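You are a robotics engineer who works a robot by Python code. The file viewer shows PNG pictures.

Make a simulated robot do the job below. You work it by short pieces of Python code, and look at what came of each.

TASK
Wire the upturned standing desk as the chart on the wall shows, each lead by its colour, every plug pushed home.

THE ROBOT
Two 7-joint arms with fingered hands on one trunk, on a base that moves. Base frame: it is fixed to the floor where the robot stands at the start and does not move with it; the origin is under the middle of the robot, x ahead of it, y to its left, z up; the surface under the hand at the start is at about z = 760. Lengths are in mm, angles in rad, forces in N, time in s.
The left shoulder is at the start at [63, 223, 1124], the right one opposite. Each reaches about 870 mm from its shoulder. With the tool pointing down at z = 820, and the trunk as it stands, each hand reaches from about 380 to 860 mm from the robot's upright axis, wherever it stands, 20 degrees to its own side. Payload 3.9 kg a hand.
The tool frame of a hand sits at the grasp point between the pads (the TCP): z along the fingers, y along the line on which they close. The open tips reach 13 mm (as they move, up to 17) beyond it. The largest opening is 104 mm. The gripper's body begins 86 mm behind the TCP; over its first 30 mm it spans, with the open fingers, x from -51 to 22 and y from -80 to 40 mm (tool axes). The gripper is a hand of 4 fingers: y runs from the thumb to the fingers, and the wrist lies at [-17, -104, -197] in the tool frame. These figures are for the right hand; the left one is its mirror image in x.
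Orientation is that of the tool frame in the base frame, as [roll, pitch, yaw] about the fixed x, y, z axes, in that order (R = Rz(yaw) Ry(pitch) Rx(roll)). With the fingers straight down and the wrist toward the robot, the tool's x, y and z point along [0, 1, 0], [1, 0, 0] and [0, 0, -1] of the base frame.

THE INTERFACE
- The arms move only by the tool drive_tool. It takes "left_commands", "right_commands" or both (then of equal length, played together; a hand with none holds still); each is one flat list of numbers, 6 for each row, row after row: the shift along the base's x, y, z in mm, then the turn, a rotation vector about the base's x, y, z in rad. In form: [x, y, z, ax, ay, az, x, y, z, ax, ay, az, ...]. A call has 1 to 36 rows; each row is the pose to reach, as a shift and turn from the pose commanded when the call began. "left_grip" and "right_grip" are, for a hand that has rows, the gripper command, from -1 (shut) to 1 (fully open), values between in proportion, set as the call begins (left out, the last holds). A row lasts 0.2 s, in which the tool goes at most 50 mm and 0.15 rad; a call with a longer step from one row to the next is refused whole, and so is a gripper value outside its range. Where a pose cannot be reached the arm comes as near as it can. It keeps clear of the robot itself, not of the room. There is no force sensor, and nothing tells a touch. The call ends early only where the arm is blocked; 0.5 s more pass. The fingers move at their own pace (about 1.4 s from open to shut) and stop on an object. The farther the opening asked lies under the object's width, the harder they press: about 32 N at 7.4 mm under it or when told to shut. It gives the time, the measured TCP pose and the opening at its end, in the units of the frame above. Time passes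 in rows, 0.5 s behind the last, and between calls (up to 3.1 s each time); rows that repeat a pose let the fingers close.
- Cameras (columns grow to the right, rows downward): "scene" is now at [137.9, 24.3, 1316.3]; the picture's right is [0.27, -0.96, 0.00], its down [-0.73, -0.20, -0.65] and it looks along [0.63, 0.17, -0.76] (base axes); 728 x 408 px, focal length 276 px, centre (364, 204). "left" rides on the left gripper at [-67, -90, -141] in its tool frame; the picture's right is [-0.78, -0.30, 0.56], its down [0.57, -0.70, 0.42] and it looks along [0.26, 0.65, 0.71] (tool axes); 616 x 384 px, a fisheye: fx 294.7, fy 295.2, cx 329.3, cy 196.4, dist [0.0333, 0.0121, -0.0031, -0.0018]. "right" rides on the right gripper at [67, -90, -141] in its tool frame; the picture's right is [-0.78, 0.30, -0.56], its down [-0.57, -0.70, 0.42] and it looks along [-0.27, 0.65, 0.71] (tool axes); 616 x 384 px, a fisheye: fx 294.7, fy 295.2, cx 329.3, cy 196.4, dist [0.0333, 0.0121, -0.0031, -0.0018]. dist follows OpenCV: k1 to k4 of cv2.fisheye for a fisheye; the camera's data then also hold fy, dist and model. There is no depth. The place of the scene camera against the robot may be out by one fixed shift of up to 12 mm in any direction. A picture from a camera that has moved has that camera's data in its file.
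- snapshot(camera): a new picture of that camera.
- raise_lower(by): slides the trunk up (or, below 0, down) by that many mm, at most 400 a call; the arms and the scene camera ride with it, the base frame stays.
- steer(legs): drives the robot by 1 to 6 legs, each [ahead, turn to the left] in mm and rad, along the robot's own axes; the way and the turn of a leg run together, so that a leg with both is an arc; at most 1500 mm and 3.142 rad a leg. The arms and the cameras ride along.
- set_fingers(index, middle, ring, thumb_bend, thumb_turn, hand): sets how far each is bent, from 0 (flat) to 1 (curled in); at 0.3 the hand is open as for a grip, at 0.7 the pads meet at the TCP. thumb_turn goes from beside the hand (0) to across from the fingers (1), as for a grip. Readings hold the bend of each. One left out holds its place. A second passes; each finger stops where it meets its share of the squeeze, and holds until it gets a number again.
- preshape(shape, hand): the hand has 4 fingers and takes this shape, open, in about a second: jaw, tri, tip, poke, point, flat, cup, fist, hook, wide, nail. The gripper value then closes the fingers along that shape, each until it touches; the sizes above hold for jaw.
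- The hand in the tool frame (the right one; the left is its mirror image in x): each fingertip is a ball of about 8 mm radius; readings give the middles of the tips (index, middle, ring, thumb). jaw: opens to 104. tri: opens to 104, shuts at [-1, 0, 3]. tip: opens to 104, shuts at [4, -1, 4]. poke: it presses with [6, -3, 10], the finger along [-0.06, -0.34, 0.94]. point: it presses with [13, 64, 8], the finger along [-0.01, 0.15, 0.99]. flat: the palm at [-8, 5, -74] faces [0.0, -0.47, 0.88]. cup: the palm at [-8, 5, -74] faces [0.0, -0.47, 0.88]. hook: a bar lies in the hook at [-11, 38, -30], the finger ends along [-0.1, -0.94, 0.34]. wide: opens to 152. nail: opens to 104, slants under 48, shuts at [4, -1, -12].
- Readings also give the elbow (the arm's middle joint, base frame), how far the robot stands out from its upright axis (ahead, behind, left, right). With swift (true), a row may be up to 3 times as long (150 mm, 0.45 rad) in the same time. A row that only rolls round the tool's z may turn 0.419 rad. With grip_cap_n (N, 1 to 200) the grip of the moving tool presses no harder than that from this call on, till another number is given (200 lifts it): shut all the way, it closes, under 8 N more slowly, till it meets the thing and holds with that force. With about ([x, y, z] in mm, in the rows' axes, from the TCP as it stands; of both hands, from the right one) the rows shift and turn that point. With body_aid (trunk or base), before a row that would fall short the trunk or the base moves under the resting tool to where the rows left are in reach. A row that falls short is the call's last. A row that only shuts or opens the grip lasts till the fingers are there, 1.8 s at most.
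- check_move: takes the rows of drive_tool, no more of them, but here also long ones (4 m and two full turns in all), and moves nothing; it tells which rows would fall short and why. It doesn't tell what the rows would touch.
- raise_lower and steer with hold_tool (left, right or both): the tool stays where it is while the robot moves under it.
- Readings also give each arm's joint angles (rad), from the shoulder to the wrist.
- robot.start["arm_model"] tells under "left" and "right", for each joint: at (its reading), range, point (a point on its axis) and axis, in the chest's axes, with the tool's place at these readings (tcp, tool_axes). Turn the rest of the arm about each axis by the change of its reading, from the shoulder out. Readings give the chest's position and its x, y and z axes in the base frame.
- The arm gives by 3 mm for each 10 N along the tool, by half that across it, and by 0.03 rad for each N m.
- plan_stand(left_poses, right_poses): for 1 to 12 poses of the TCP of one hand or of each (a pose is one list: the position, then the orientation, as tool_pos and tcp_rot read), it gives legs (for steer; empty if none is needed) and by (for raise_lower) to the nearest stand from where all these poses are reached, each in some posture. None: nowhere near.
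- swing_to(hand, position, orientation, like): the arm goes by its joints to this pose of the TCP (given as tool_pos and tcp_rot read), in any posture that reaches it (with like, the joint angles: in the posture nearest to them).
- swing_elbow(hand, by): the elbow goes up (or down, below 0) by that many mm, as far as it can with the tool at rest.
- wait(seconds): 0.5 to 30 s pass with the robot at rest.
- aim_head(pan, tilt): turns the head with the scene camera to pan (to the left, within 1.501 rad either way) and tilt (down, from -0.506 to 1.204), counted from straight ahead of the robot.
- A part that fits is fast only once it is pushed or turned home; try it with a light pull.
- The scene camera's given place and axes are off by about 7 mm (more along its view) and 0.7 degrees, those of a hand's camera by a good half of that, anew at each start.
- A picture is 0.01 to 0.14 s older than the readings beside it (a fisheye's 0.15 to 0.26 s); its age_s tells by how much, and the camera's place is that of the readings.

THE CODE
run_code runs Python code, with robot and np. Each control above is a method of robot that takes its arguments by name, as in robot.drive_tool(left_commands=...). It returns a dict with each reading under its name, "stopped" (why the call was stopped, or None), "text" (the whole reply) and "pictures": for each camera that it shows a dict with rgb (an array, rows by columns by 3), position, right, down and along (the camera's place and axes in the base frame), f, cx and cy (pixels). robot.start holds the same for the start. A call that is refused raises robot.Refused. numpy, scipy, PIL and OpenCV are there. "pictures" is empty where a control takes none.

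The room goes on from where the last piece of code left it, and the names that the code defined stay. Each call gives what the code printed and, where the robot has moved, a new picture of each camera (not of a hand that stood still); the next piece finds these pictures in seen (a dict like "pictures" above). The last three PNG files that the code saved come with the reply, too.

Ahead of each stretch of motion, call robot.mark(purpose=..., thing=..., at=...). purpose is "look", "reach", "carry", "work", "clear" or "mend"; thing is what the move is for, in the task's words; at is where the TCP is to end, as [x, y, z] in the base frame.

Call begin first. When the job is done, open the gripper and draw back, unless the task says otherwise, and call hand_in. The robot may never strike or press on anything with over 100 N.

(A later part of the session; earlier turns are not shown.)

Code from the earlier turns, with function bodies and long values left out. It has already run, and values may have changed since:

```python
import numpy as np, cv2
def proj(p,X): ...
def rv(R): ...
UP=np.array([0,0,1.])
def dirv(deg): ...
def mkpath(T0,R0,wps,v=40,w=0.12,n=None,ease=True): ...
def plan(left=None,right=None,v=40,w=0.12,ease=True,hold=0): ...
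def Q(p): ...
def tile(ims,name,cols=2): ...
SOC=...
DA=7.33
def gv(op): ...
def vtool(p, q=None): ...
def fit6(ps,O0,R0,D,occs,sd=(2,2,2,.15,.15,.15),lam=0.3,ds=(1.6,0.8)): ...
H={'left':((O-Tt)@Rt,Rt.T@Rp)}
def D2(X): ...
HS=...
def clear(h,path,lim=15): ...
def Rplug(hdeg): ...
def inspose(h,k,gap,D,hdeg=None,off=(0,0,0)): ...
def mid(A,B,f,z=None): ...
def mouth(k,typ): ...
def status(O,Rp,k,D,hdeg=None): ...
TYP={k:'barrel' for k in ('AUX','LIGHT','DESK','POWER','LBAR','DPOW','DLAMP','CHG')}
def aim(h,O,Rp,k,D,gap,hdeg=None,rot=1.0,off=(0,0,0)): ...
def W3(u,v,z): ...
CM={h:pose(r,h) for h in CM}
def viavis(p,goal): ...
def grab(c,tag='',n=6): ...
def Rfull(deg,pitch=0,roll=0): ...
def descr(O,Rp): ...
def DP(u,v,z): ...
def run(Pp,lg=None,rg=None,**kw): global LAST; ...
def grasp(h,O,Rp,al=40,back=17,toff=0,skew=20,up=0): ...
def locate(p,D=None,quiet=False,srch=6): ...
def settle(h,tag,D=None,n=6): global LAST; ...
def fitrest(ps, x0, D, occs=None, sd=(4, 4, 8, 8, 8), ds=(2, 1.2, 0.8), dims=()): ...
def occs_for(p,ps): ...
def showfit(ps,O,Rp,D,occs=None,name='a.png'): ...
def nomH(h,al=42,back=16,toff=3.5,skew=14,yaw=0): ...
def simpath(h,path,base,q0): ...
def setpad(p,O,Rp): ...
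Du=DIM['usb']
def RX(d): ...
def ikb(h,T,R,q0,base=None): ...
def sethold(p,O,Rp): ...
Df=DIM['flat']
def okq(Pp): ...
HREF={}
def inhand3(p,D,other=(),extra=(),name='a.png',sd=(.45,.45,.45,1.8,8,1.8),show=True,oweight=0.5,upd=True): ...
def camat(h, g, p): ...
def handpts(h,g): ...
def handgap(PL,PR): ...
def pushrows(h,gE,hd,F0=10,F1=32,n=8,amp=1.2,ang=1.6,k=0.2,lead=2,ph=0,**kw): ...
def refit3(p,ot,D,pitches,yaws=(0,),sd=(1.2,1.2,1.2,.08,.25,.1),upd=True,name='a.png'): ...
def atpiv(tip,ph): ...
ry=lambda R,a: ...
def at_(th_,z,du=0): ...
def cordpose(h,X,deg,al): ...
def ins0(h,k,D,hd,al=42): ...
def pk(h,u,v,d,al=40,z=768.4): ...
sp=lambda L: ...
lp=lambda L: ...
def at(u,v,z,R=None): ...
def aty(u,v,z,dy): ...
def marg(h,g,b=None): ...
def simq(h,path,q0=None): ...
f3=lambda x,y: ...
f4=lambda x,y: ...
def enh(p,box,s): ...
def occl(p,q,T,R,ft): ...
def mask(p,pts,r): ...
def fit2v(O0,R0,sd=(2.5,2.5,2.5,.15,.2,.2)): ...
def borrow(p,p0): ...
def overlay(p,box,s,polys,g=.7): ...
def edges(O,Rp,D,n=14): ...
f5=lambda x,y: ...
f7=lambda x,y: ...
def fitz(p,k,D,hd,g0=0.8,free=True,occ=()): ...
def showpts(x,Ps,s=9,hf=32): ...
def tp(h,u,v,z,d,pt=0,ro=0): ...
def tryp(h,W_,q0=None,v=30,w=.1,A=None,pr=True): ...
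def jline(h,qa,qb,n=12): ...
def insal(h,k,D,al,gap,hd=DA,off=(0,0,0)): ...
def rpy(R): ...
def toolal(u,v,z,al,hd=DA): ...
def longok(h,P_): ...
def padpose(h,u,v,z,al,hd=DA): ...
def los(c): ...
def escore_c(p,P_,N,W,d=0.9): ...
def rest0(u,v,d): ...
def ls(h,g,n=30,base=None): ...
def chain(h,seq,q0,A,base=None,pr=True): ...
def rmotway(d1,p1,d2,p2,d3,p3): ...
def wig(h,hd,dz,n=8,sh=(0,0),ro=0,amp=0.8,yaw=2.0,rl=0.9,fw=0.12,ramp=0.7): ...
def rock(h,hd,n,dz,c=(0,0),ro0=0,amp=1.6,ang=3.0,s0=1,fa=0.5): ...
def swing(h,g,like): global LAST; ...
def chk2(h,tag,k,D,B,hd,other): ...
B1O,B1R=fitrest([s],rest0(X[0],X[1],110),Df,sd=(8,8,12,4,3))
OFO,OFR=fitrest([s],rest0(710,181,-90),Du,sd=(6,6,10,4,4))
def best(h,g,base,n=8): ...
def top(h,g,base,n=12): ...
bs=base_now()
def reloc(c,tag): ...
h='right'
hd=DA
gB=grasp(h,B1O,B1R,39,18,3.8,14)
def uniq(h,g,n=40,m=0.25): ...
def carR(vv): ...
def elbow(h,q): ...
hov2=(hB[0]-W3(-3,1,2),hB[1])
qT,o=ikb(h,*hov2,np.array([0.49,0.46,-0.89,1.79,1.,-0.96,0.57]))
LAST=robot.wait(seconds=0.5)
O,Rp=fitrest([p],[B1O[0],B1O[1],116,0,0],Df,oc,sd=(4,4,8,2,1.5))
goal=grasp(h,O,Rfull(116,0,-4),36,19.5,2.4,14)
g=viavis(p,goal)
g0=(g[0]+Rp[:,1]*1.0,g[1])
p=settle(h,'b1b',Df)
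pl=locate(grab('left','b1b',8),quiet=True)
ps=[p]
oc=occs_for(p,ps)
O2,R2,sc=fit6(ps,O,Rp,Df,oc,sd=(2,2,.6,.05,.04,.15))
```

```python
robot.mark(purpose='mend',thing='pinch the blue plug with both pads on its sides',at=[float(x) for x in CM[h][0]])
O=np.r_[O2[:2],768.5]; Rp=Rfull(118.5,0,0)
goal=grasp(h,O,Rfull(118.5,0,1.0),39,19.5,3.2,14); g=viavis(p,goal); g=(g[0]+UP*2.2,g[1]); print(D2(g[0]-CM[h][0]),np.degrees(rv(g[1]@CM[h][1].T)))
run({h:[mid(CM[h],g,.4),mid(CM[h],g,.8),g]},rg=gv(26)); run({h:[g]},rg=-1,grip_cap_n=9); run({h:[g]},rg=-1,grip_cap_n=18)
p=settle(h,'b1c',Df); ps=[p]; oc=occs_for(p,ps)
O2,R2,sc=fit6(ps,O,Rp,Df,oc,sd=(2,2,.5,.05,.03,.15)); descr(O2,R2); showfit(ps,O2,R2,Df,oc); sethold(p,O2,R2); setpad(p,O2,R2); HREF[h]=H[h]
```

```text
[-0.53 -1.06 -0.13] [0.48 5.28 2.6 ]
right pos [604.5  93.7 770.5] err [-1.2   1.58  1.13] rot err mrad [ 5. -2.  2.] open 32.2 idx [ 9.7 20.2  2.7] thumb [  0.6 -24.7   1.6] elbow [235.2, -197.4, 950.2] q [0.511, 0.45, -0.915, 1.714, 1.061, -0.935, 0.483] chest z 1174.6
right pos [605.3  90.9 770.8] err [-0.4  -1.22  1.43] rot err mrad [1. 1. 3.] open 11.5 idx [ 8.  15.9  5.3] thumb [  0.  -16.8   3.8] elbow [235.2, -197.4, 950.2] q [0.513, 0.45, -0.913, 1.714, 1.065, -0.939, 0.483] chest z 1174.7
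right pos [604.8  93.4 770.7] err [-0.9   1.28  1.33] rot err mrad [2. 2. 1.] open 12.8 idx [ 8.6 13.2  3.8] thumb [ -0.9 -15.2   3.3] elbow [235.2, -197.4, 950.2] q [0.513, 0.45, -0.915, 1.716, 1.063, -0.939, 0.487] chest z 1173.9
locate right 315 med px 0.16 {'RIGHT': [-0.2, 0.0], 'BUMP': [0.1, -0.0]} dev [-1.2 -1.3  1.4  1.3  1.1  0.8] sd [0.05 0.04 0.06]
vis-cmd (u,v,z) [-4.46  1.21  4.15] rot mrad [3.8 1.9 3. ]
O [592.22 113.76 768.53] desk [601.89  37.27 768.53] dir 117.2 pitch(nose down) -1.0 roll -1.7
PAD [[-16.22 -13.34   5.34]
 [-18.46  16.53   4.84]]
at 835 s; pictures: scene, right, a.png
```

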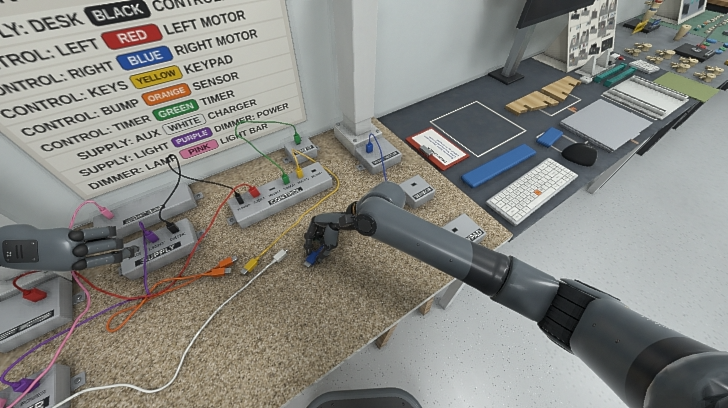

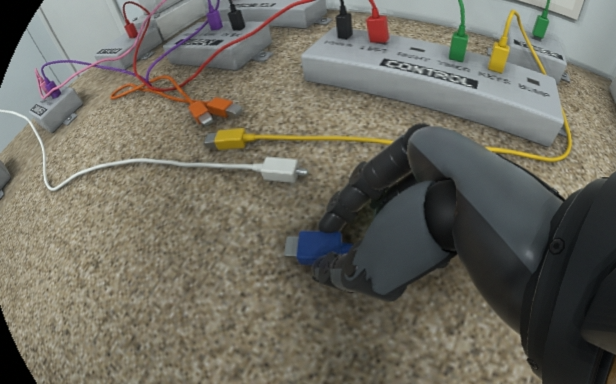

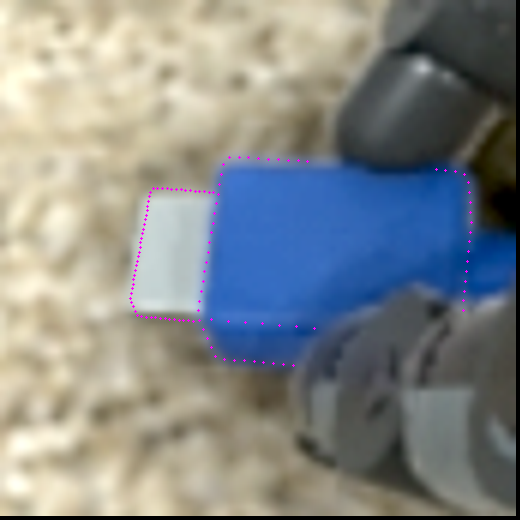

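```python
BR=(-2.6,-1.6,0.3); gH=inspose(h,'RIGHT',9,Df,hd); gH=(gH[0]-W3(*BR),gH[1])
W_=[tp(h,603,33,802,121,3),tp(h,660,15,860,158,10),tp(h,745,15,875,185,46),tp(h,800,20,852,187,85),(gH[0]+UP*10-dirv(hd)*4,gH[1]),gH]
P_,q,fail,mm=tryp(h,W_,v=30,w=.125); clear(h,P_[2:],12)
X=SOC['RIGHT']+UP*3; Xs,rs=handpts('right',gH)
for u,v,z,d,al in [(700,190,845,-80,45),(695,200,850,-70,45),(690,190,850,-60,50),(700,200,870,-90,55)]:
    Wg=grasp('left',DP(u,v,z),Rfull(d),al,0,0,14); c=camat('left',Wg,pl); dd=(X-c['position']); L=np.linalg.norm(dd)
    PL,q,fail,mm=tryp('left',[(DP(715,290,905),mid(CM['left'],Wg,.3)[1]),Wg],pr=False)
    print((u,v,z,d,al),'cam',D2(c['position']).round(0),'dist %.0f'%L,'px',proj(c,X).round(0),'los %.0f'%los(c['position']),'sens %.2f'%np.linalg.norm(proj(c,X+dirv(DA))-proj(c,X)),'max u %.0f'%max(D2(x)[0]+r for x,r in zip(*handpts('left',Wg))),fail,round(mm,2),q.round(2),handgap([Wg]*len(P_),P_))
```

```text
22 fail [] margin 0.56 worst 111 [ 0.92  0.16 -1.04  1.18  1.26 -0.38 -1.4 ]
clear right [(-2.7, ('idxDIP', 'plug LEFT'), 19), (10.0, ('thIP', 'plug CTIMER'), 19)]
(700, 190, 845, -80, 45) cam [ 623.  230. 1004.] dist 360 px [465. 165.] los 10 sens 0.69 max u 745 [19, 20, 21, 22, 23, 24, 25, 26, 27, 28, 29] 0.1 [ 1.8   1.82 -2.47  2.39  2.76  0.63 -0.12] 132
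(695, 200, 850, -70, 45) cam [ 612.  226. 1009.] dist 367 px [491. 189.] los 11 sens 0.67 max u 734 [18, 19, 20, 21, 22, 23, 24, 25, 26, 27, 28, 29, 30] 0.1 [ 1.79  1.83 -2.47  2.41  2.76  0.83 -0.09] 143
(690, 190, 850, -60, 50) cam [ 599.  214. 1004.] dist 367 px [493. 218.] los 13 sens 0.65 max u 721 [18, 19, 20, 21, 22, 23, 24, 25, 26, 27, 28, 29, 30, 31] 0.1 [ 1.62  1.65 -2.37  2.41  2.76  1.11  0.21] 137
(700, 200, 870, -90, 55) cam [ 635.  279. 1019.] dist 393 px [419. 172.] los 10 sens 0.66 max u 752 [] 0.11 [ 0.43  1.98 -1.17  2.39  2.52  0.35  0.38] 134
at 835 s; pictures: none, as the robot has not moved
```

```python
h='left'; Hl=H[h]; H[h]=nomH(h,39,18,3.8); gO=grasp(h,OFO,Rfull(-76),39,18,3.8,14); qL=np.array(LAST['left_joint angles']); print(qL)
def pullway(vv): return [tp(h,690,170,790,-85,0),tp(h,560,120,800,vv[0],0),tp(h,500,-60,800,vv[1],0),tp(h,500,-220,810,vv[2],0),tp(h,680,-160,880,vv[3],vv[4]),tp(h,800,-105,855,-173,85),inspose(h,'BUMP',9,Du,DA)]
VV=[(-110,-120,-120,-160,40),(-100,-100,-110,-150,50),(-125,-140,-140,-170,40)]; res=[]
for q0 in uniq(h,gO,50,0.2):
    for i,vv in enumerate(VV):
        q,fail,mm,worst=simpath(h,mkpath(*gO,pullway(vv),60,.16),bs,q0); res.append((round(min(mm,.5)-len(fail)+min(abs(q[5]),.4),2),i,q0.round(2),q.round(2),elbow(h,q0)))
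res.sort(key=lambda r:-r[0])
for r in res[:9]: print(r)
H[h]=Hl; h='right'
```

```text
[ 0.25  1.95 -1.2   1.7   0.23  1.18 -0.16]
(np.float64(0.62), 2, array([-0.41,  1.3 , -0.55,  2.14, -0.28, -0.67,  2.6 ]), array([ 1.31,  0.82, -1.95,  1.51, -0.29, -0.76,  1.35]), array([ 442.,  581., 1089.]))
(np.float64(0.54), 0, array([-0.41,  1.3 , -0.55,  2.14, -0.28, -0.67,  2.6 ]), array([ 0.98,  0.82, -1.52,  1.5 , -0.31, -0.72,  0.98]), array([ 442.,  581., 1089.]))
(np.float64(0.52), 2, array([-0.56,  0.69, -0.22,  2.18, -0.03, -0.75,  1.77]), array([ 0.76,  0.74, -1.21,  1.49, -0.33, -0.69,  0.7 ]), array([323., 534., 977.]))
(np.float64(0.51), 1, array([-0.41,  1.3 , -0.55,  2.14, -0.28, -0.67,  2.6 ]), array([ 0.89,  0.79, -1.39,  1.5 , -0.32, -0.71,  0.86]), array([ 442.,  581., 1089.]))
(np.float64(-0.5), 1, array([-0.56,  0.69, -0.22,  2.18, -0.03, -0.75,  1.77]), array([ 0.62,  0.64, -1.01,  1.49, -0.33, -0.67,  0.49]), array([323., 534., 977.]))
(np.float64(-0.5), 2, array([-0.51, -0.  ,  0.03,  2.21,  0.1 , -0.93,  0.96]), array([ 0.46,  0.45, -0.75,  1.48, -0.33, -0.64,  0.16]), array([241., 376., 909.]))
(np.float64(-1.5), 0, array([-0.56,  0.69, -0.22,  2.18, -0.03, -0.75,  1.77]), array([ 0.7 ,  0.7 , -1.12,  1.49, -0.33, -0.69,  0.6 ]), array([323., 534., 977.]))
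(np.float64(-1.5), 0, array([-0.51, -0.  ,  0.03,  2.21,  0.1 , -0.93,  0.96]), array([ 0.4 ,  0.33, -0.62,  1.47, -0.33, -0.63, -0.03]), array([241., 376., 909.]))
(np.float64(-1.5), 1, array([-0.51, -0.  ,  0.03,  2.21,  0.1 , -0.93,  0.96]), array([ 0.4 ,  0.33, -0.62,  1.47, -0.33, -0.63, -0.03]), array([241., 376., 909.]))
at 835 s; pictures: none, as the robot has not moved
```

```python
Wg=grasp('left',DP(705,185,840),Rfull(-78),43,0,0,14)
for seed in ([-0.5,1.3,-0.5,2.2,-0.2,-0.7,2.4],[-0.6,0.9,-0.25,2.2,-0.1,-0.8,2.0]):
    qT,o=ikb('left',*Wg,np.array(seed)); J=jline('left',qL,qT,12); print(o,qT.round(2),'elbow',elbow('left',qT)); clear('left',J,45)
    print('  ',[D2(g[0]).round().astype(int).tolist() for g in J[::2]],[(round(max(D2(x)[0]+r for x,r in zip(*handpts('left',g_)))),round(min(x[2]-r for x,r in zip(*handpts('left',g_))))) for g_ in J],handgap(J,[CM['right']]*len(J)))
```

```text
True [-0.55  1.36 -0.31  2.31 -0.13 -0.65  2.51] elbow [ 434.  592. 1117.]
clear left [(29.0, ('wrist', 'colL'), 0), (30.7, ('thIP', 'desk'), 6), (32.7, ('idxDIP', 'desk'), 7), (45.0, ('ringPIP', 'desk'), 8)]
   [[754, 319, 909], [726, 282, 846], [697, 246, 807], [675, 212, 790], [669, 185, 792], [680, 175, 810], [705, 190, 842]] [(850, 894), (839, 859), (826, 831), (810, 809), (793, 792), (776, 781), (758, 775), (741, 774), (736, 777), (735, 784), (732, 795), (740, 809), (749, 827)] 134
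True [-0.58  0.97 -0.19  2.34  0.06 -0.75  1.99] elbow [ 367.  575. 1033.]
clear left [(28.7, ('thIP', 'desk'), 6), (29.0, ('wrist', 'colL'), 0), (42.3, ('idxDIP', 'desk'), 6)]
   [[754, 319, 909], [725, 256, 842], [694, 199, 804], [673, 155, 794], [670, 133, 803], [684, 142, 821], [705, 190, 842]] [(850, 894), (838, 857), (822, 827), (804, 804), (784, 789), (764, 781), (745, 779), (728, 781), (730, 788), (732, 796), (732, 806), (741, 817), (749, 827)] 93
at 835 s; pictures: none, as the robot has not moved
```

```python
for P3,d,al in (((680,200,905),-72,45),((670,210,900),-65,50),((660,220,915),-60,55)):
    Wg=grasp('left',DP(*P3),Rfull(d),al,0,0,14); c=camat('left',Wg,pl)
    qT,o=ikb('left',*Wg,np.array([-0.5,1.5,-0.4,2.3,-0.1,-0.5,2.3])); J=jline('left',qL,qT,12); print(o,qT.round(2),'elbow',elbow('left',qT),'cam',D2(c['position']).round(),proj(c,X).round(),'los %.0f'%los(c['position'])); clear('left',J,45)
    print('  ',[D2(g[0]).round().astype(int).tolist() for g in J[::2]],[(round(max(D2(x)[0]+r for x,r in zip(*handpts('left',g_)))),round(min(x[2]-r for x,r in zip(*handpts('left',g_))))) for g_ in J],handgap(J,[CM['right']]*len(J)))
```

```text
False [-1.05  1.56  0.18  2.41 -0.18 -0.71  2.82] elbow [ 427.  600. 1204.] cam [ 598.  229. 1064.] [462. 201.] los 5
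clear left [(29.0, ('wrist', 'colL'), 0)]
   [[754, 319, 909], [722, 288, 850], [691, 260, 817], [671, 234, 806], [669, 216, 817], [686, 215, 846], [714, 239, 897]] [(850, 894), (838, 861), (823, 835), (806, 815), (788, 802), (770, 794), (751, 791), (736, 794), (735, 802), (733, 814), (736, 831), (745, 854), (752, 882)] 170
False [-1.    1.41  0.02  2.41 -0.35 -0.78  2.9 ] elbow [ 393.  611. 1172.] cam [ 581.  241. 1054.] [471. 219.] los 9
clear left [(21.9, ('idxDIP', 'desk'), 6), (23.5, ('thIP', 'desk'), 6), (29.0, ('wrist', 'colL'), 0), (36.0, ('ringPIP', 'desk'), 7), (36.4, ('midPIP', 'desk'), 7), (38.4, ('ringDIP', 'desk'), 7)]
   [[754, 319, 909], [710, 288, 836], [669, 260, 794], [643, 233, 779], [641, 217, 788], [663, 222, 820], [697, 260, 876]] [(850, 894), (835, 853), (816, 821), (796, 796), (773, 779), (751, 768), (729, 764), (709, 766), (707, 773), (705, 786), (712, 805), (723, 830), (731, 861)] 161
False [-1.05  1.22  0.02  2.41 -0.47 -0.77  2.9 ] elbow [ 343.  615. 1147.] cam [ 564.  256. 1064.] [464. 241.] los 10
clear left [(11.4, ('thIP', 'desk'), 6), (11.9, ('idxDIP', 'desk'), 6), (24.4, ('ringPIP', 'desk'), 7), (25.9, ('ringDIP', 'desk'), 7), (26.3, ('midPIP', 'desk'), 7), (29.0, ('wrist', 'colL'), 0), (36.7, ('thMCP', 'desk'), 6), (37.0, ('idxPIP', 'desk'), 6)]
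   [[754, 319, 909], [700, 282, 827], [649, 248, 782], [620, 219, 768], [622, 205, 781], [652, 224, 816], [690, 286, 877]] [(850, 894), (833, 848), (811, 812), (786, 785), (761, 767), (735, 756), (711, 753), (689, 756), (688, 766), (687, 780), (699, 801), (713, 828), (721, 862)] 148
at 835 s; pictures: none, as the robot has not moved
```

```python
out=[]
for u in (700,730):
  for v in (170,210):
    for z in (880,910):
      for hd_ in (-45,-25,-5):
        for al in (50,65,80):
            Wg=grasp('left',DP(u,v,z),Rplug(hd_),al,0,0,14); c=camat('left',Wg,pl); px=proj(c,X)
            if not(330<px[0]<580 and 30<px[1]<185 or 380<px[0]<580 and 30<px[1]<350): continue
            q,fail,mm,worst=simpath('left',mkpath(*CM['left'],[Wg],40,.15),bs,qL)
            if not fail: out.append((round(float(np.linalg.norm(proj(c,X+dirv(DA))-px)),2),(u,v,z,hd_,al),D2(c['position']).round(0).tolist(),px.round(0).tolist(),round(los(c['position'])),handgap([Wg]*len(P_),P_),round(mm,2),round(max(D2(x)[0]+r for x,r in zip(*handpts('left',Wg)))),q.round(2)))
out=[o for o in out if o[6]>0.2 and o[5]>50 and o[4]>5]; out.sort(key=lambda o:-o[0])
for o in out[:12]: print(o)
```

```text
at 835 s; pictures: none, as the robot has not moved
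```

```python
out=[]
for u in (720,760):
  for v in (150,200,260):
    for z in (880,910):
      for hd_ in (-70,-50,-30,-10):
        for al in (45,65,85):
            Wg=grasp('left',DP(u,v,z),Rplug(hd_),al,0,0,14); c=camat('left',Wg,pl); px=proj(c,X)
            if not(300<px[0]<580 and 20<px[1]<185 or 372<px[0]<580 and 30<px[1]<360): continue
            q,fail,mm,worst=simpath('left',mkpath(*CM['left'],[Wg],40,.15),bs,qL)
            out.append((round(float(np.linalg.norm(proj(c,X+dirv(DA))-px)),2),(u,v,z,hd_,al),D2(c['position']).round(0).tolist(),px.round(0).tolist(),round(los(c['position'])),handgap([Wg]*len(P_),P_),round(mm-len(fail),2),round(max(D2(x)[0]+r for x,r in zip(*handpts('left',Wg)))),q.round(2)))
print(len(out)); o2=[o for o in out if o[6]>0.15 and o[5]>45]; o2.sort(key=lambda o:-o[0])
for o in o2[:16]: print(o)
```

```text
26
(0.94, (760, 150, 880, -70, 45), [798.0, 321.0, 923.0], [390.0, 351.0], 18, 65, np.float64(0.67), 922, array([ 0.61,  1.44, -1.14,  1.42, -0.33,  1.24,  0.23]))
(0.91, (760, 150, 910, -70, 45), [798.0, 321.0, 953.0], [416.0, 347.0], 14, 67, np.float64(0.66), 922, array([ 0.62,  1.49, -1.1 ,  1.47, -0.32,  1.25,  0.28]))
(0.85, (760, 150, 880, -50, 45), [737.0, 324.0, 923.0], [381.0, 307.0], 17, 65, np.float64(0.64), 861, array([ 0.46,  1.63, -1.12,  1.75, -0.06,  0.8 ,  0.19]))
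(0.83, (760, 150, 910, -50, 45), [737.0, 324.0, 953.0], [405.0, 305.0], 14, 67, np.float64(0.63), 861, array([ 0.47,  1.69, -1.08,  1.79, -0.06,  0.81,  0.24]))
(0.82, (760, 200, 880, -70, 45), [798.0, 371.0, 923.0], [374.0, 348.0], 20, 115, np.float64(0.68), 922, array([ 0.53,  1.52, -1.12,  1.41, -0.28,  1.31,  0.15]))
(0.8, (760, 200, 910, -70, 45), [798.0, 371.0, 953.0], [397.0, 345.0], 17, 117, np.float64(0.67), 922, array([ 0.54,  1.58, -1.08,  1.46, -0.27,  1.32,  0.19]))
(0.79, (720, 150, 880, -50, 45), [697.0, 324.0, 923.0], [379.0, 340.0], 18, 74, np.float64(0.59), 821, array([ 0.39,  1.72, -1.11,  1.92,  0.02,  0.71,  0.09]))
(0.78, (720, 150, 910, -50, 45), [697.0, 324.0, 953.0], [403.0, 337.0], 14, 71, np.float64(0.54), 821, array([ 0.4 ,  1.79, -1.07,  1.97,  0.04,  0.73,  0.13]))
(0.77, (760, 150, 880, -30, 45), [679.0, 306.0, 923.0], [377.0, 262.0], 18, 60, np.float64(0.41), 799, array([ 0.34,  1.76, -1.07,  2.1 ,  0.54,  0.35, -0.22]))
(0.75, (760, 150, 910, -30, 45), [679.0, 306.0, 953.0], [400.0, 261.0], 14, 58, np.float64(0.37), 799, array([ 0.38,  1.84, -1.06,  2.15,  0.54,  0.36, -0.15]))
(0.74, (760, 200, 910, -50, 45), [737.0, 374.0, 953.0], [388.0, 294.0], 16, 117, np.float64(0.63), 861, array([ 0.39,  1.79, -1.09,  1.79,  0.04,  0.91,  0.12]))
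(0.7, (720, 200, 910, -50, 45), [697.0, 374.0, 953.0], [387.0, 323.0], 16, 120, np.float64(0.55), 821, array([ 0.33,  1.91, -1.1 ,  1.97,  0.15,  0.85, -0.01]))
(0.69, (760, 200, 910, -30, 45), [679.0, 356.0, 953.0], [386.0, 244.0], 16, 108, np.float64(0.38), 799, array([ 0.35,  1.97, -1.13,  2.14,  0.6 ,  0.52, -0.22]))
(0.69, (760, 260, 910, -70, 45), [798.0, 431.0, 953.0], [380.0, 342.0], 19, 176, np.float64(0.58), 922, array([ 0.45,  1.66, -1.09,  1.42, -0.22,  1.43,  0.08]))
(0.68, (720, 150, 910, -30, 45), [639.0, 306.0, 953.0], [394.0, 289.0], 16, 69, np.float64(0.18), 759, array([ 0.41,  1.94, -1.13,  2.33,  0.85,  0.32, -0.47]))
(0.65, (760, 260, 910, -50, 45), [737.0, 434.0, 953.0], [373.0, 284.0], 18, 176, np.float64(0.64), 861, array([ 0.32,  1.89, -1.12,  1.74,  0.13,  1.05, -0.  ]))
at 835 s; pictures: none, as the robot has not moved
```

```python
h='right'; Wg=grasp('left',DP(745,180,912),Rplug(-36),45,0,0,14)
gH=inspose(h,'RIGHT',13,Df,hd,-dirv(hd)*2.0); gH=(gH[0]-W3(*BR),gH[1]); W_[-2:]=[(gH[0]+UP*8-dirv(hd)*4,gH[1]),gH]
Pp=plan(left=[Wg],right=W_,v=30,w=.125); print(len(Pp['left']),okq(Pp),handgap(Pp['left'],Pp['right'])); clear('left',Pp['left'],40); clear(h,Pp['right'][2:],12)
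assert okq(Pp) is True and handgap(Pp['left'],Pp['right'])>50
robot.mark(purpose='carry',thing='blue plug to CONTROL RIGHT',at=[float(x) for x in inspose(h,'RIGHT',0,Df,hd)[0]])
run(Pp)
p=settle(h,'b1d',Df); pl=locate(grab('left','b1d',8))
O,Rp=refit3(p,[pl],Df,(-15,-5,5,15)); status(O,Rp,'RIGHT',Df,hd)
```

```text
22 True 100
clear left [(30.3, ('wrist', 'colL'), 0)]
clear right [(1.2, ('idxDIP', 'plug LEFT'), 19)]
left pos [714.6 273.5 917. ] err [-1.63  0.03 -0.38] rot err mrad [ 2. -2.  3.] open 27.7 idx [-9.  20.2  3.8] thumb [  1.  -22.6   3.5] elbow [436.1, 605.6, 1260.7] q [0.335, 1.932, -1.091, 2.112, 0.424, 0.564, -0.113] chest z 1175.2
right pos [823.9 128.7 842.5] err [ 1.23 -0.03  0.26] rot err mrad [ 1. -5.  2.] open 12.6 idx [ 8.1 13.1  3.7] thumb [ -3.6 -14.3   3.1] elbow [351.6, -130.9, 1006.5] q [0.892, 0.159, -1.007, 1.21, 1.218, -0.396, -1.395] chest z 1175.2
locate right 55 med px 0.08 {'RIGHT': [-0.1, -0.0]} dev [-1.  -2.6  0.2  1.4 -1.4 -1.1] sd [0.12 0.06 0.14]
vis-cmd (u,v,z) [-2.15 -2.36  2.42] rot mrad [ 0.8 -5.  -0.6]
locate left 270 med px 0.14 0 dev [-1.5 -0.5  0.7  1.2  1.2  0.7] sd [0.1  0.06 0.11]
50.2 [-4.  6.  5.] [array([-16.9, -13.9,   3.3]), array([-18.5,  15.9,   3.1])]
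48.7 [-3.  5.  5.] [array([-16.9, -13.8,   3.3]), array([-18.3,  15.9,   2.9])]
47.6 [-4. 17.  3.] [array([-16.6, -14. ,   1.8]), array([-19.1,  15.7,   1. ])]
44.5 [-3. -4.  7.] [array([-16.7, -14.2,   3.2]), array([-17.3,  15.6,   2.7])]
O [827.12 126.68 823.42] desk [836.53  20.12 823.42] dir -28.5 pitch(nose down) 82.3 roll 140.3
tip - socket (u,v,z) [ 0.23 -3.2  16.62] tilt about (u,v,z) deg [-4.71 -6.07  3.85]
at 840 s; pictures: scene, right, left, a.png
```

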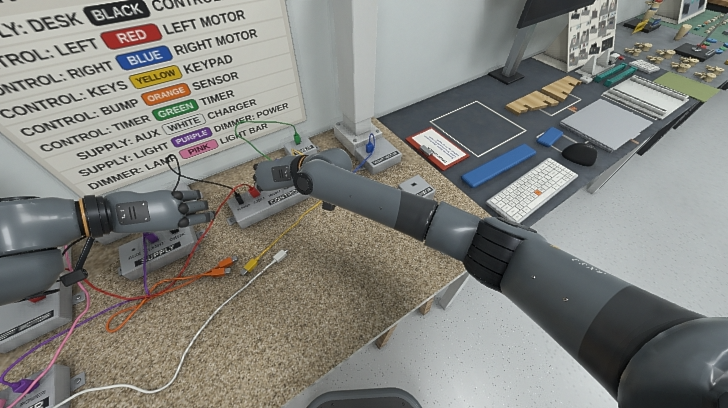

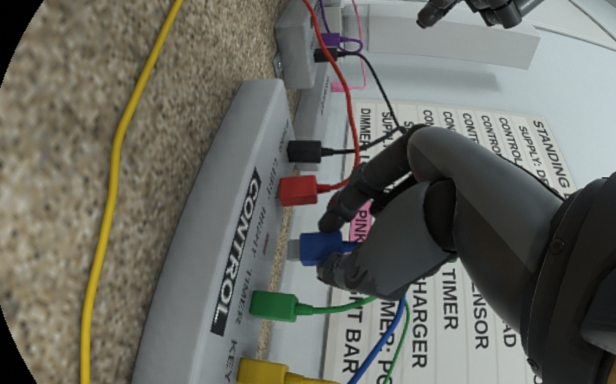

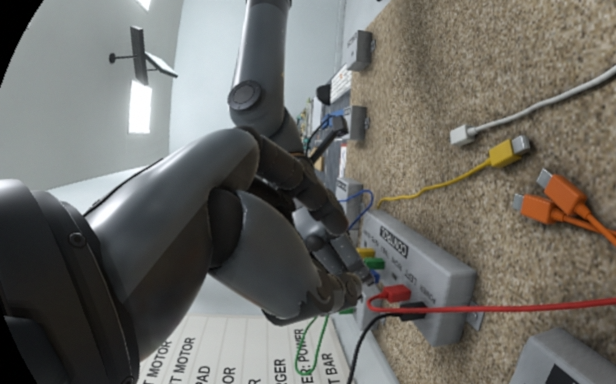

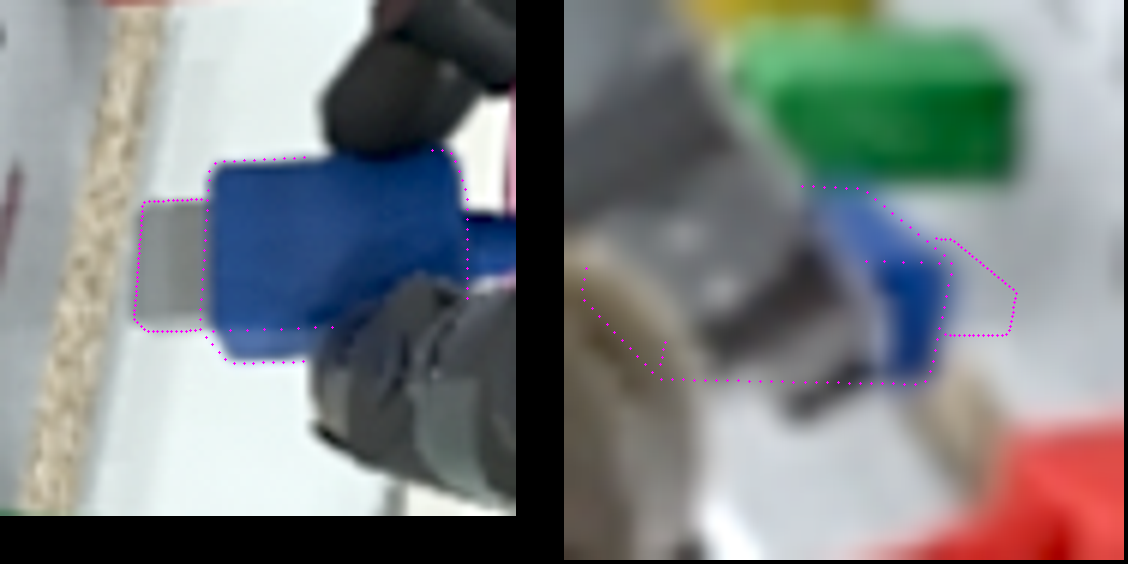

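```python
HREF[h]=H[h]; setpad(p,O,Rp)
T,R=vtool(p); ims=[]
for x,box,sc_ in ((p,(300,150,400,270),7),(pl,(320,225,420,325),8)):
    im=enh(x,box,sc_).copy(); q=Q(x)
    for c,rad in [(HS['idxDIP'][0],9),(HS['idxPIP'][0],10),(np.array(p['r']['right_fingertips'][0])*[-1,1,1],8)]:
        Xc=T+R@(np.array(c,float)*[-1,1,1]); u=(proj(q,Xc)+.5-box[:2])*sc_; rr=rad/np.linalg.norm(Xc-q['position'])*q['f']*sc_; cv2.circle(im,(int(u[0]),int(u[1])),int(rr),(255,0,255),1)
    ims.append(im)
tile(ims,'a.png',2)
for gp in (6,2,-3,-8.5):
    g=inspose(h,'RIGHT',gp,Df,hd); Xc=D2(g[0]+g[1]@(np.array(HS['idxDIP'][0],float)*[-1,1,1])); lo=np.array([831.25,54.6,798]); hi=np.array([843.5,74.6,826])
    print(gp,Xc.round(1),'clear %.1f'%(np.linalg.norm(np.maximum(0,np.maximum(lo-Xc,Xc-hi)))-9))
```

```text
PAD [[-16.91 -13.88   3.29]
 [-18.52  15.87   3.12]]
6 [827.1  50.4 840.7] clear 6.9
2 [827.1  50.4 836.7] clear 3.3
-3 [827.1  50.4 831.7] clear -0.7
-8.5 [827.1  50.4 826.2] clear -3.1
at 840 s; pictures: a.png
```

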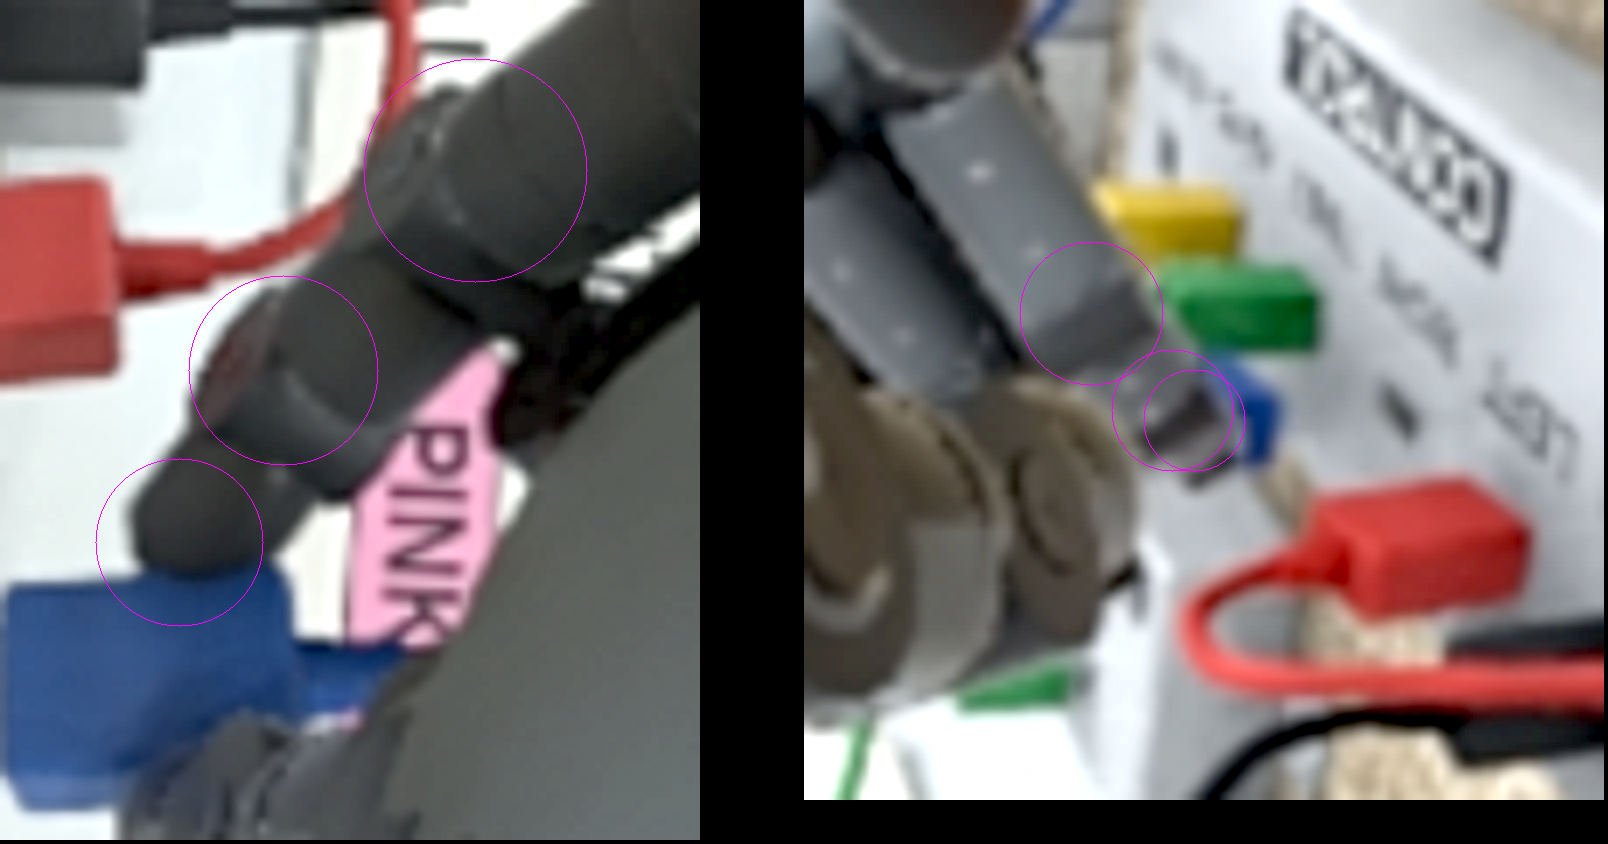

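```python
O,Rp=inhand3(p,Df,other=[pl],sd=(.6,.6,.6,3,4,3),show=False,oweight=.8); status(O,Rp,'RIGHT',Df,hd)
g=aim(h,O,Rp,'RIGHT',Df,3.4,hd); run(plan(right=[g],v=6,w=.05))
p=settle(h,'b1e',Df); pl=locate(grab('left','b1e',8),quiet=True)
O,Rp=inhand3(p,Df,other=[pl],extra=mouth('RIGHT',TYP['RIGHT']),sd=(.8,.8,.8,3,4,3),oweight=1); status(O,Rp,'RIGHT',Df,hd)
```

```text
starts [(94.3, 0.1), (94.3, 0.0), (94.3, 0.0)] pivot shift [-0.14 -0.15 -0.02] turn [-0.87  0.03  0.93]
tip - socket (u,v,z) [ 0.25 -3.42 16.77] tilt about (u,v,z) deg [-5.69 -6.1   4.68]
right pos [825.1 130.1 829.5] err [-0.28  0.03  0.03] rot err mrad [-2.  1.  2.] open 13.4 idx [ 8.1 15.   4.5] thumb [ -2.  -14.7   3.8] elbow [358.0, -118.5, 1004.1] q [0.89, 0.106, -0.974, 1.138, 1.187, -0.422, -1.248] chest z 1175.2
locate right 56 med px 0.08 {'RIGHT': [-0.4, -0.5]} dev [ 0.7 -3.  -1.3 -3.3 -2.5  5.1] sd [0.13 0.06 0.14]
vis-cmd (u,v,z) [-1.76 -1.33  0.41] rot mrad [-3.  -0.6  4.8]
starts [(102.6, -0.5), (102.5, -0.6), (102.7, -1.1)] pivot shift [-0.13 -0.63 -0.38] turn [-2.14 -1.15  0.58]
tip - socket (u,v,z) [-0.01  1.73  1.32] tilt about (u,v,z) deg [0.18 1.42 1.62]
at 841 s; pictures: scene, right, a.png
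```

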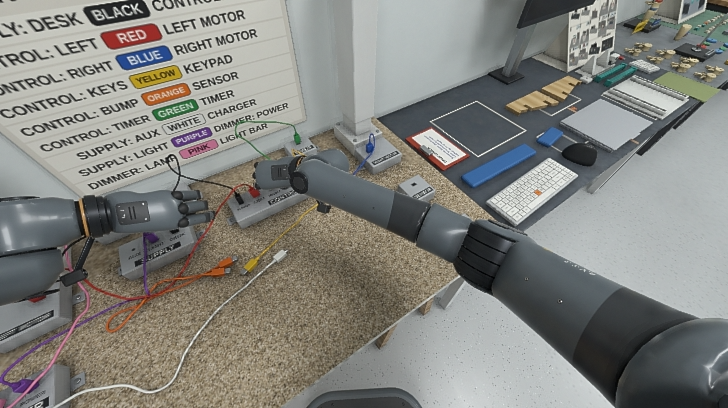

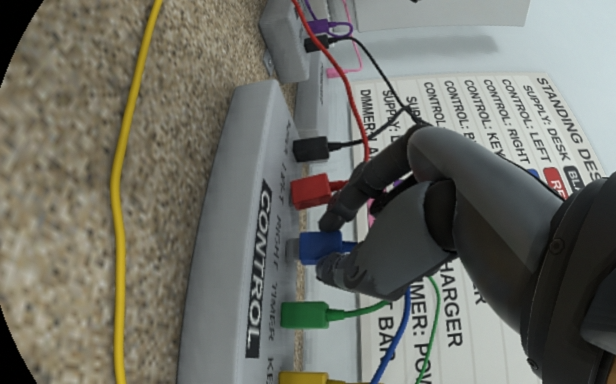

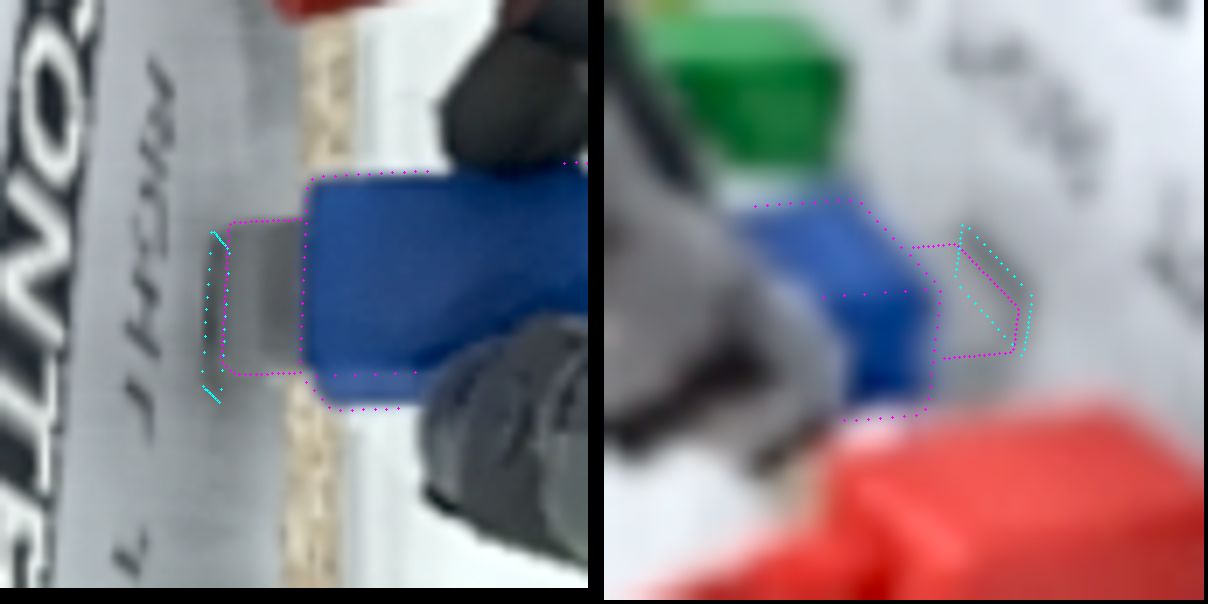

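```python
LAST=robot.wait(seconds=0.5)
p=settle(h,'b1f',Df); pl=locate(grab('left','b1f',8),quiet=True)
O,Rp=inhand3(p,Df,other=[pl],extra=mouth('RIGHT',TYP['RIGHT']),sd=(1.2,1.2,1.5,3,5,3),oweight=1.5); status(O,Rp,'RIGHT',Df,hd)
```

```text
locate right 55 med px 0.08 {} dev [-0.1 -2.3 -1.6  0.9 -0.3  1.1] sd [0.14 0.06 0.15]
vis-cmd (u,v,z) [-2.27 -1.07  0.02] rot mrad [0.6 0.5 1.3]
starts [(125.8, -5.2), (124.1, 0.1), (122.6, 2.7)] pivot shift [-0.15 -0.57 -0.65] turn [-1.21 -5.19  1.06]
tip - socket (u,v,z) [-2.12  1.75  0.83] tilt about (u,v,z) deg [-0.08  5.54  0.52]
at 842 s; pictures: scene, a.png
```

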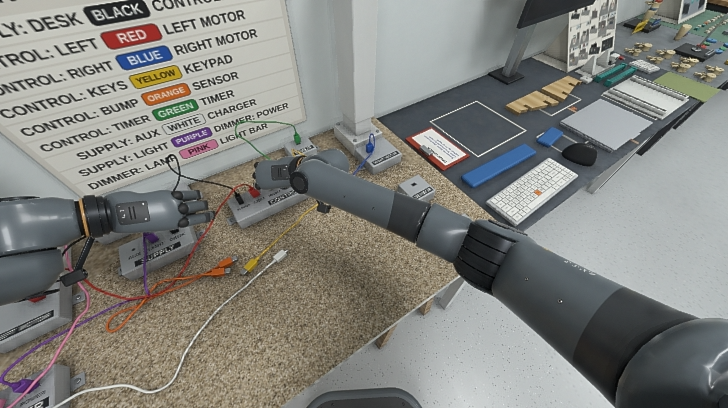

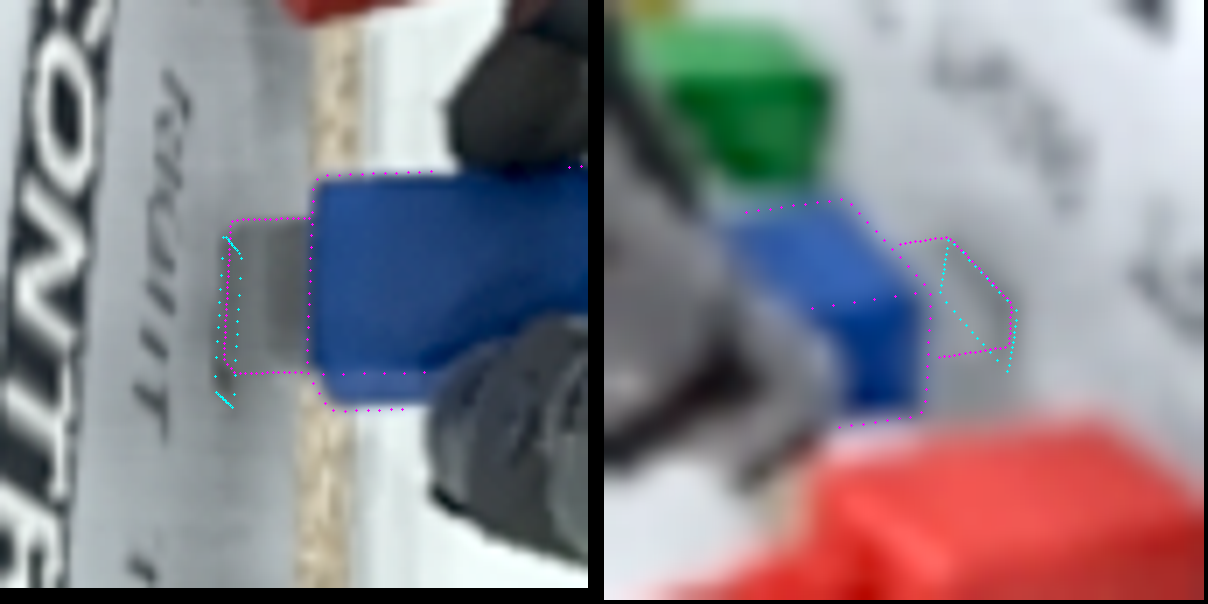

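```python
g=aim(h,O,Rp,'RIGHT',Df,1.8,hd,rot=0.75); run({h:[mid(CM[h],g,.6),g,g]}); 
p=settle(h,'b1g',Df); pl=locate(grab('left','b1g',8),quiet=True); HREF[h]=H[h]; setpad(p,*(lambda T,R:(T+R@H[h][0],R@H[h][1]))(*vtool(p)))
O,Rp=inhand3(p,Df,other=[pl],extra=mouth('RIGHT',TYP['RIGHT']),sd=(1.2,1.2,1.5,3,5,3),oweight=1.5); status(O,Rp,'RIGHT',Df,hd)
```

```text
right pos [825.  128.2 830.6] err [-0.53 -0.1   0.23] rot err mrad [ 3. -2. -1.] open 13.4 idx [ 8.1 15.   4.5] thumb [ -2.  -14.7   3.8] elbow [350.9, -120.2, 994.7] q [0.853, 0.122, -0.977, 1.168, 1.182, -0.349, -1.299] chest z 1175.2
locate right 50 med px 0.07 {} dev [-0.2 -2.  -1.1 -1.6  1.1  2.2] sd [0.13 0.06 0.15]
vis-cmd (u,v,z) [-2.28 -1.74 -0.31] rot mrad [1.4 1.6 1. ]
PAD [[-17.02 -15.09   2.47]
 [-16.31  16.21   4.61]]
starts [(132.4, -0.7), (132.4, -0.5), (132.4, -0.8)] pivot shift [-0.51 -0.2  -0.84] turn [ 2.08 -0.78 -0.3 ]
tip - socket (u,v,z) [ 0.49 -0.45  2.08] tilt about (u,v,z) deg [ 0.3   2.23 -1.97]
at 843 s; pictures: scene, right, a.png
```

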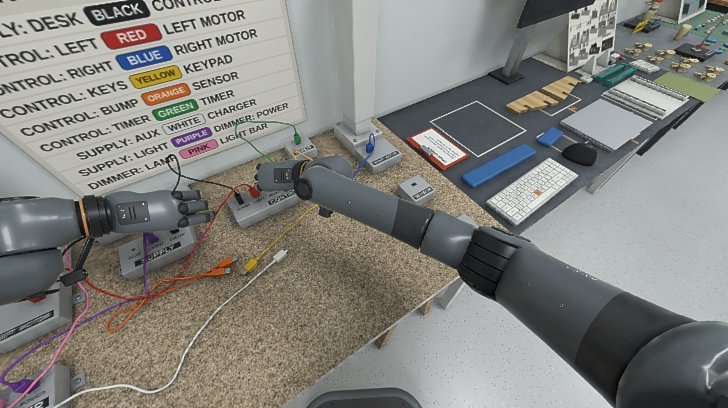

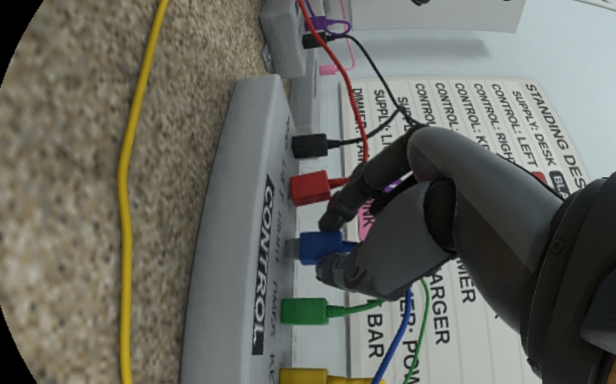

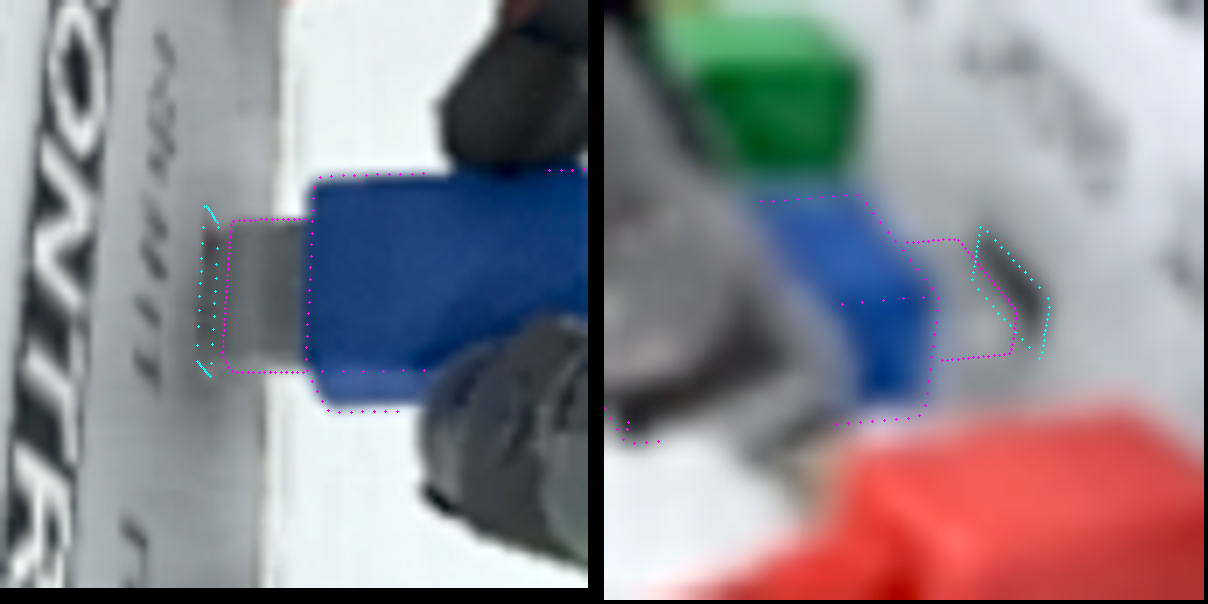

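```python
robot.mark(purpose='work',thing='blue plug into CONTROL RIGHT',at=[float(x) for x in CM[h][0]-UP*10.5])
BR1=(-2.3,-1.5,-0.1)
g1=aim(h,O,Rp,'RIGHT',Df,1.0,hd,rot=0.5,off=dirv(DA)*0.4); gE=(g1[0]-UP*4.0-dirv(hd)*0.6,g1[1])
run({h:[g1,(g1[0]-UP*1.5,g1[1]),(g1[0]-UP*3,g1[1])]}); run({h:pushrows(h,gE,hd,F0=6,F1=17,n=8,amp=0.9,ang=1.6,side=0.06)},rg=-1,grip_cap_n=24); LAST=robot.wait(seconds=0.5)
p,O,Rp,gap,lean=chk2(h,'b1h','RIGHT',Df,BR1,hd,('left',))
```

```text
right pos [824.1 129.  826.4] err [-0.71  0.31  0.17] rot err mrad [-6.  3. -1.] open 12.0 idx [ 8.1 15.   4.5] thumb [ -2.6 -13.9   2.9] elbow [350.8, -122.5, 998.2] q [0.86, 0.127, -0.99, 1.161, 1.244, -0.337, -1.368] chest z 1175.3
right pos [824.6 128.7 824.5] err [-0.68  1.11  2.67] rot err mrad [ 3. -3.  7.] open 10.5 idx [ 8.1 15.   4.5] thumb [ -3.9 -12.3   1.4] elbow [352.0, -125.8, 1000.8] q [0.874, 0.141, -1.028, 1.154, 1.295, -0.281, -1.36] chest z 1175.0
locate right 49 med px 0.09 {} dev [ 0.3 -1.8 -2.1  0.6  0.6 -0.1] sd [0.11 0.05 0.13]
vis-cmd (u,v,z) [-2.31 -0.24  2.98] rot mrad [ 3.9 -5.3  5.5]
give [-0.01  1.26  3.08] force on hand (u,v,z) [ 5.  8. 17.]
pads [array([-2.1, 15.3, 22.4]), array([ -4.4, -14.5,  24.6])]
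RIGHT b1h GAP 7.03 offset [ 0.04 -0.04] lean [-2.11  2.38  1.66] score 62
[array([-15.9, -14.6,   2.7]), array([-16.8,  15.2,   5.9])] lean fwd/left [2.6 1.8]
at 847 s; pictures: scene, right, a.png
```

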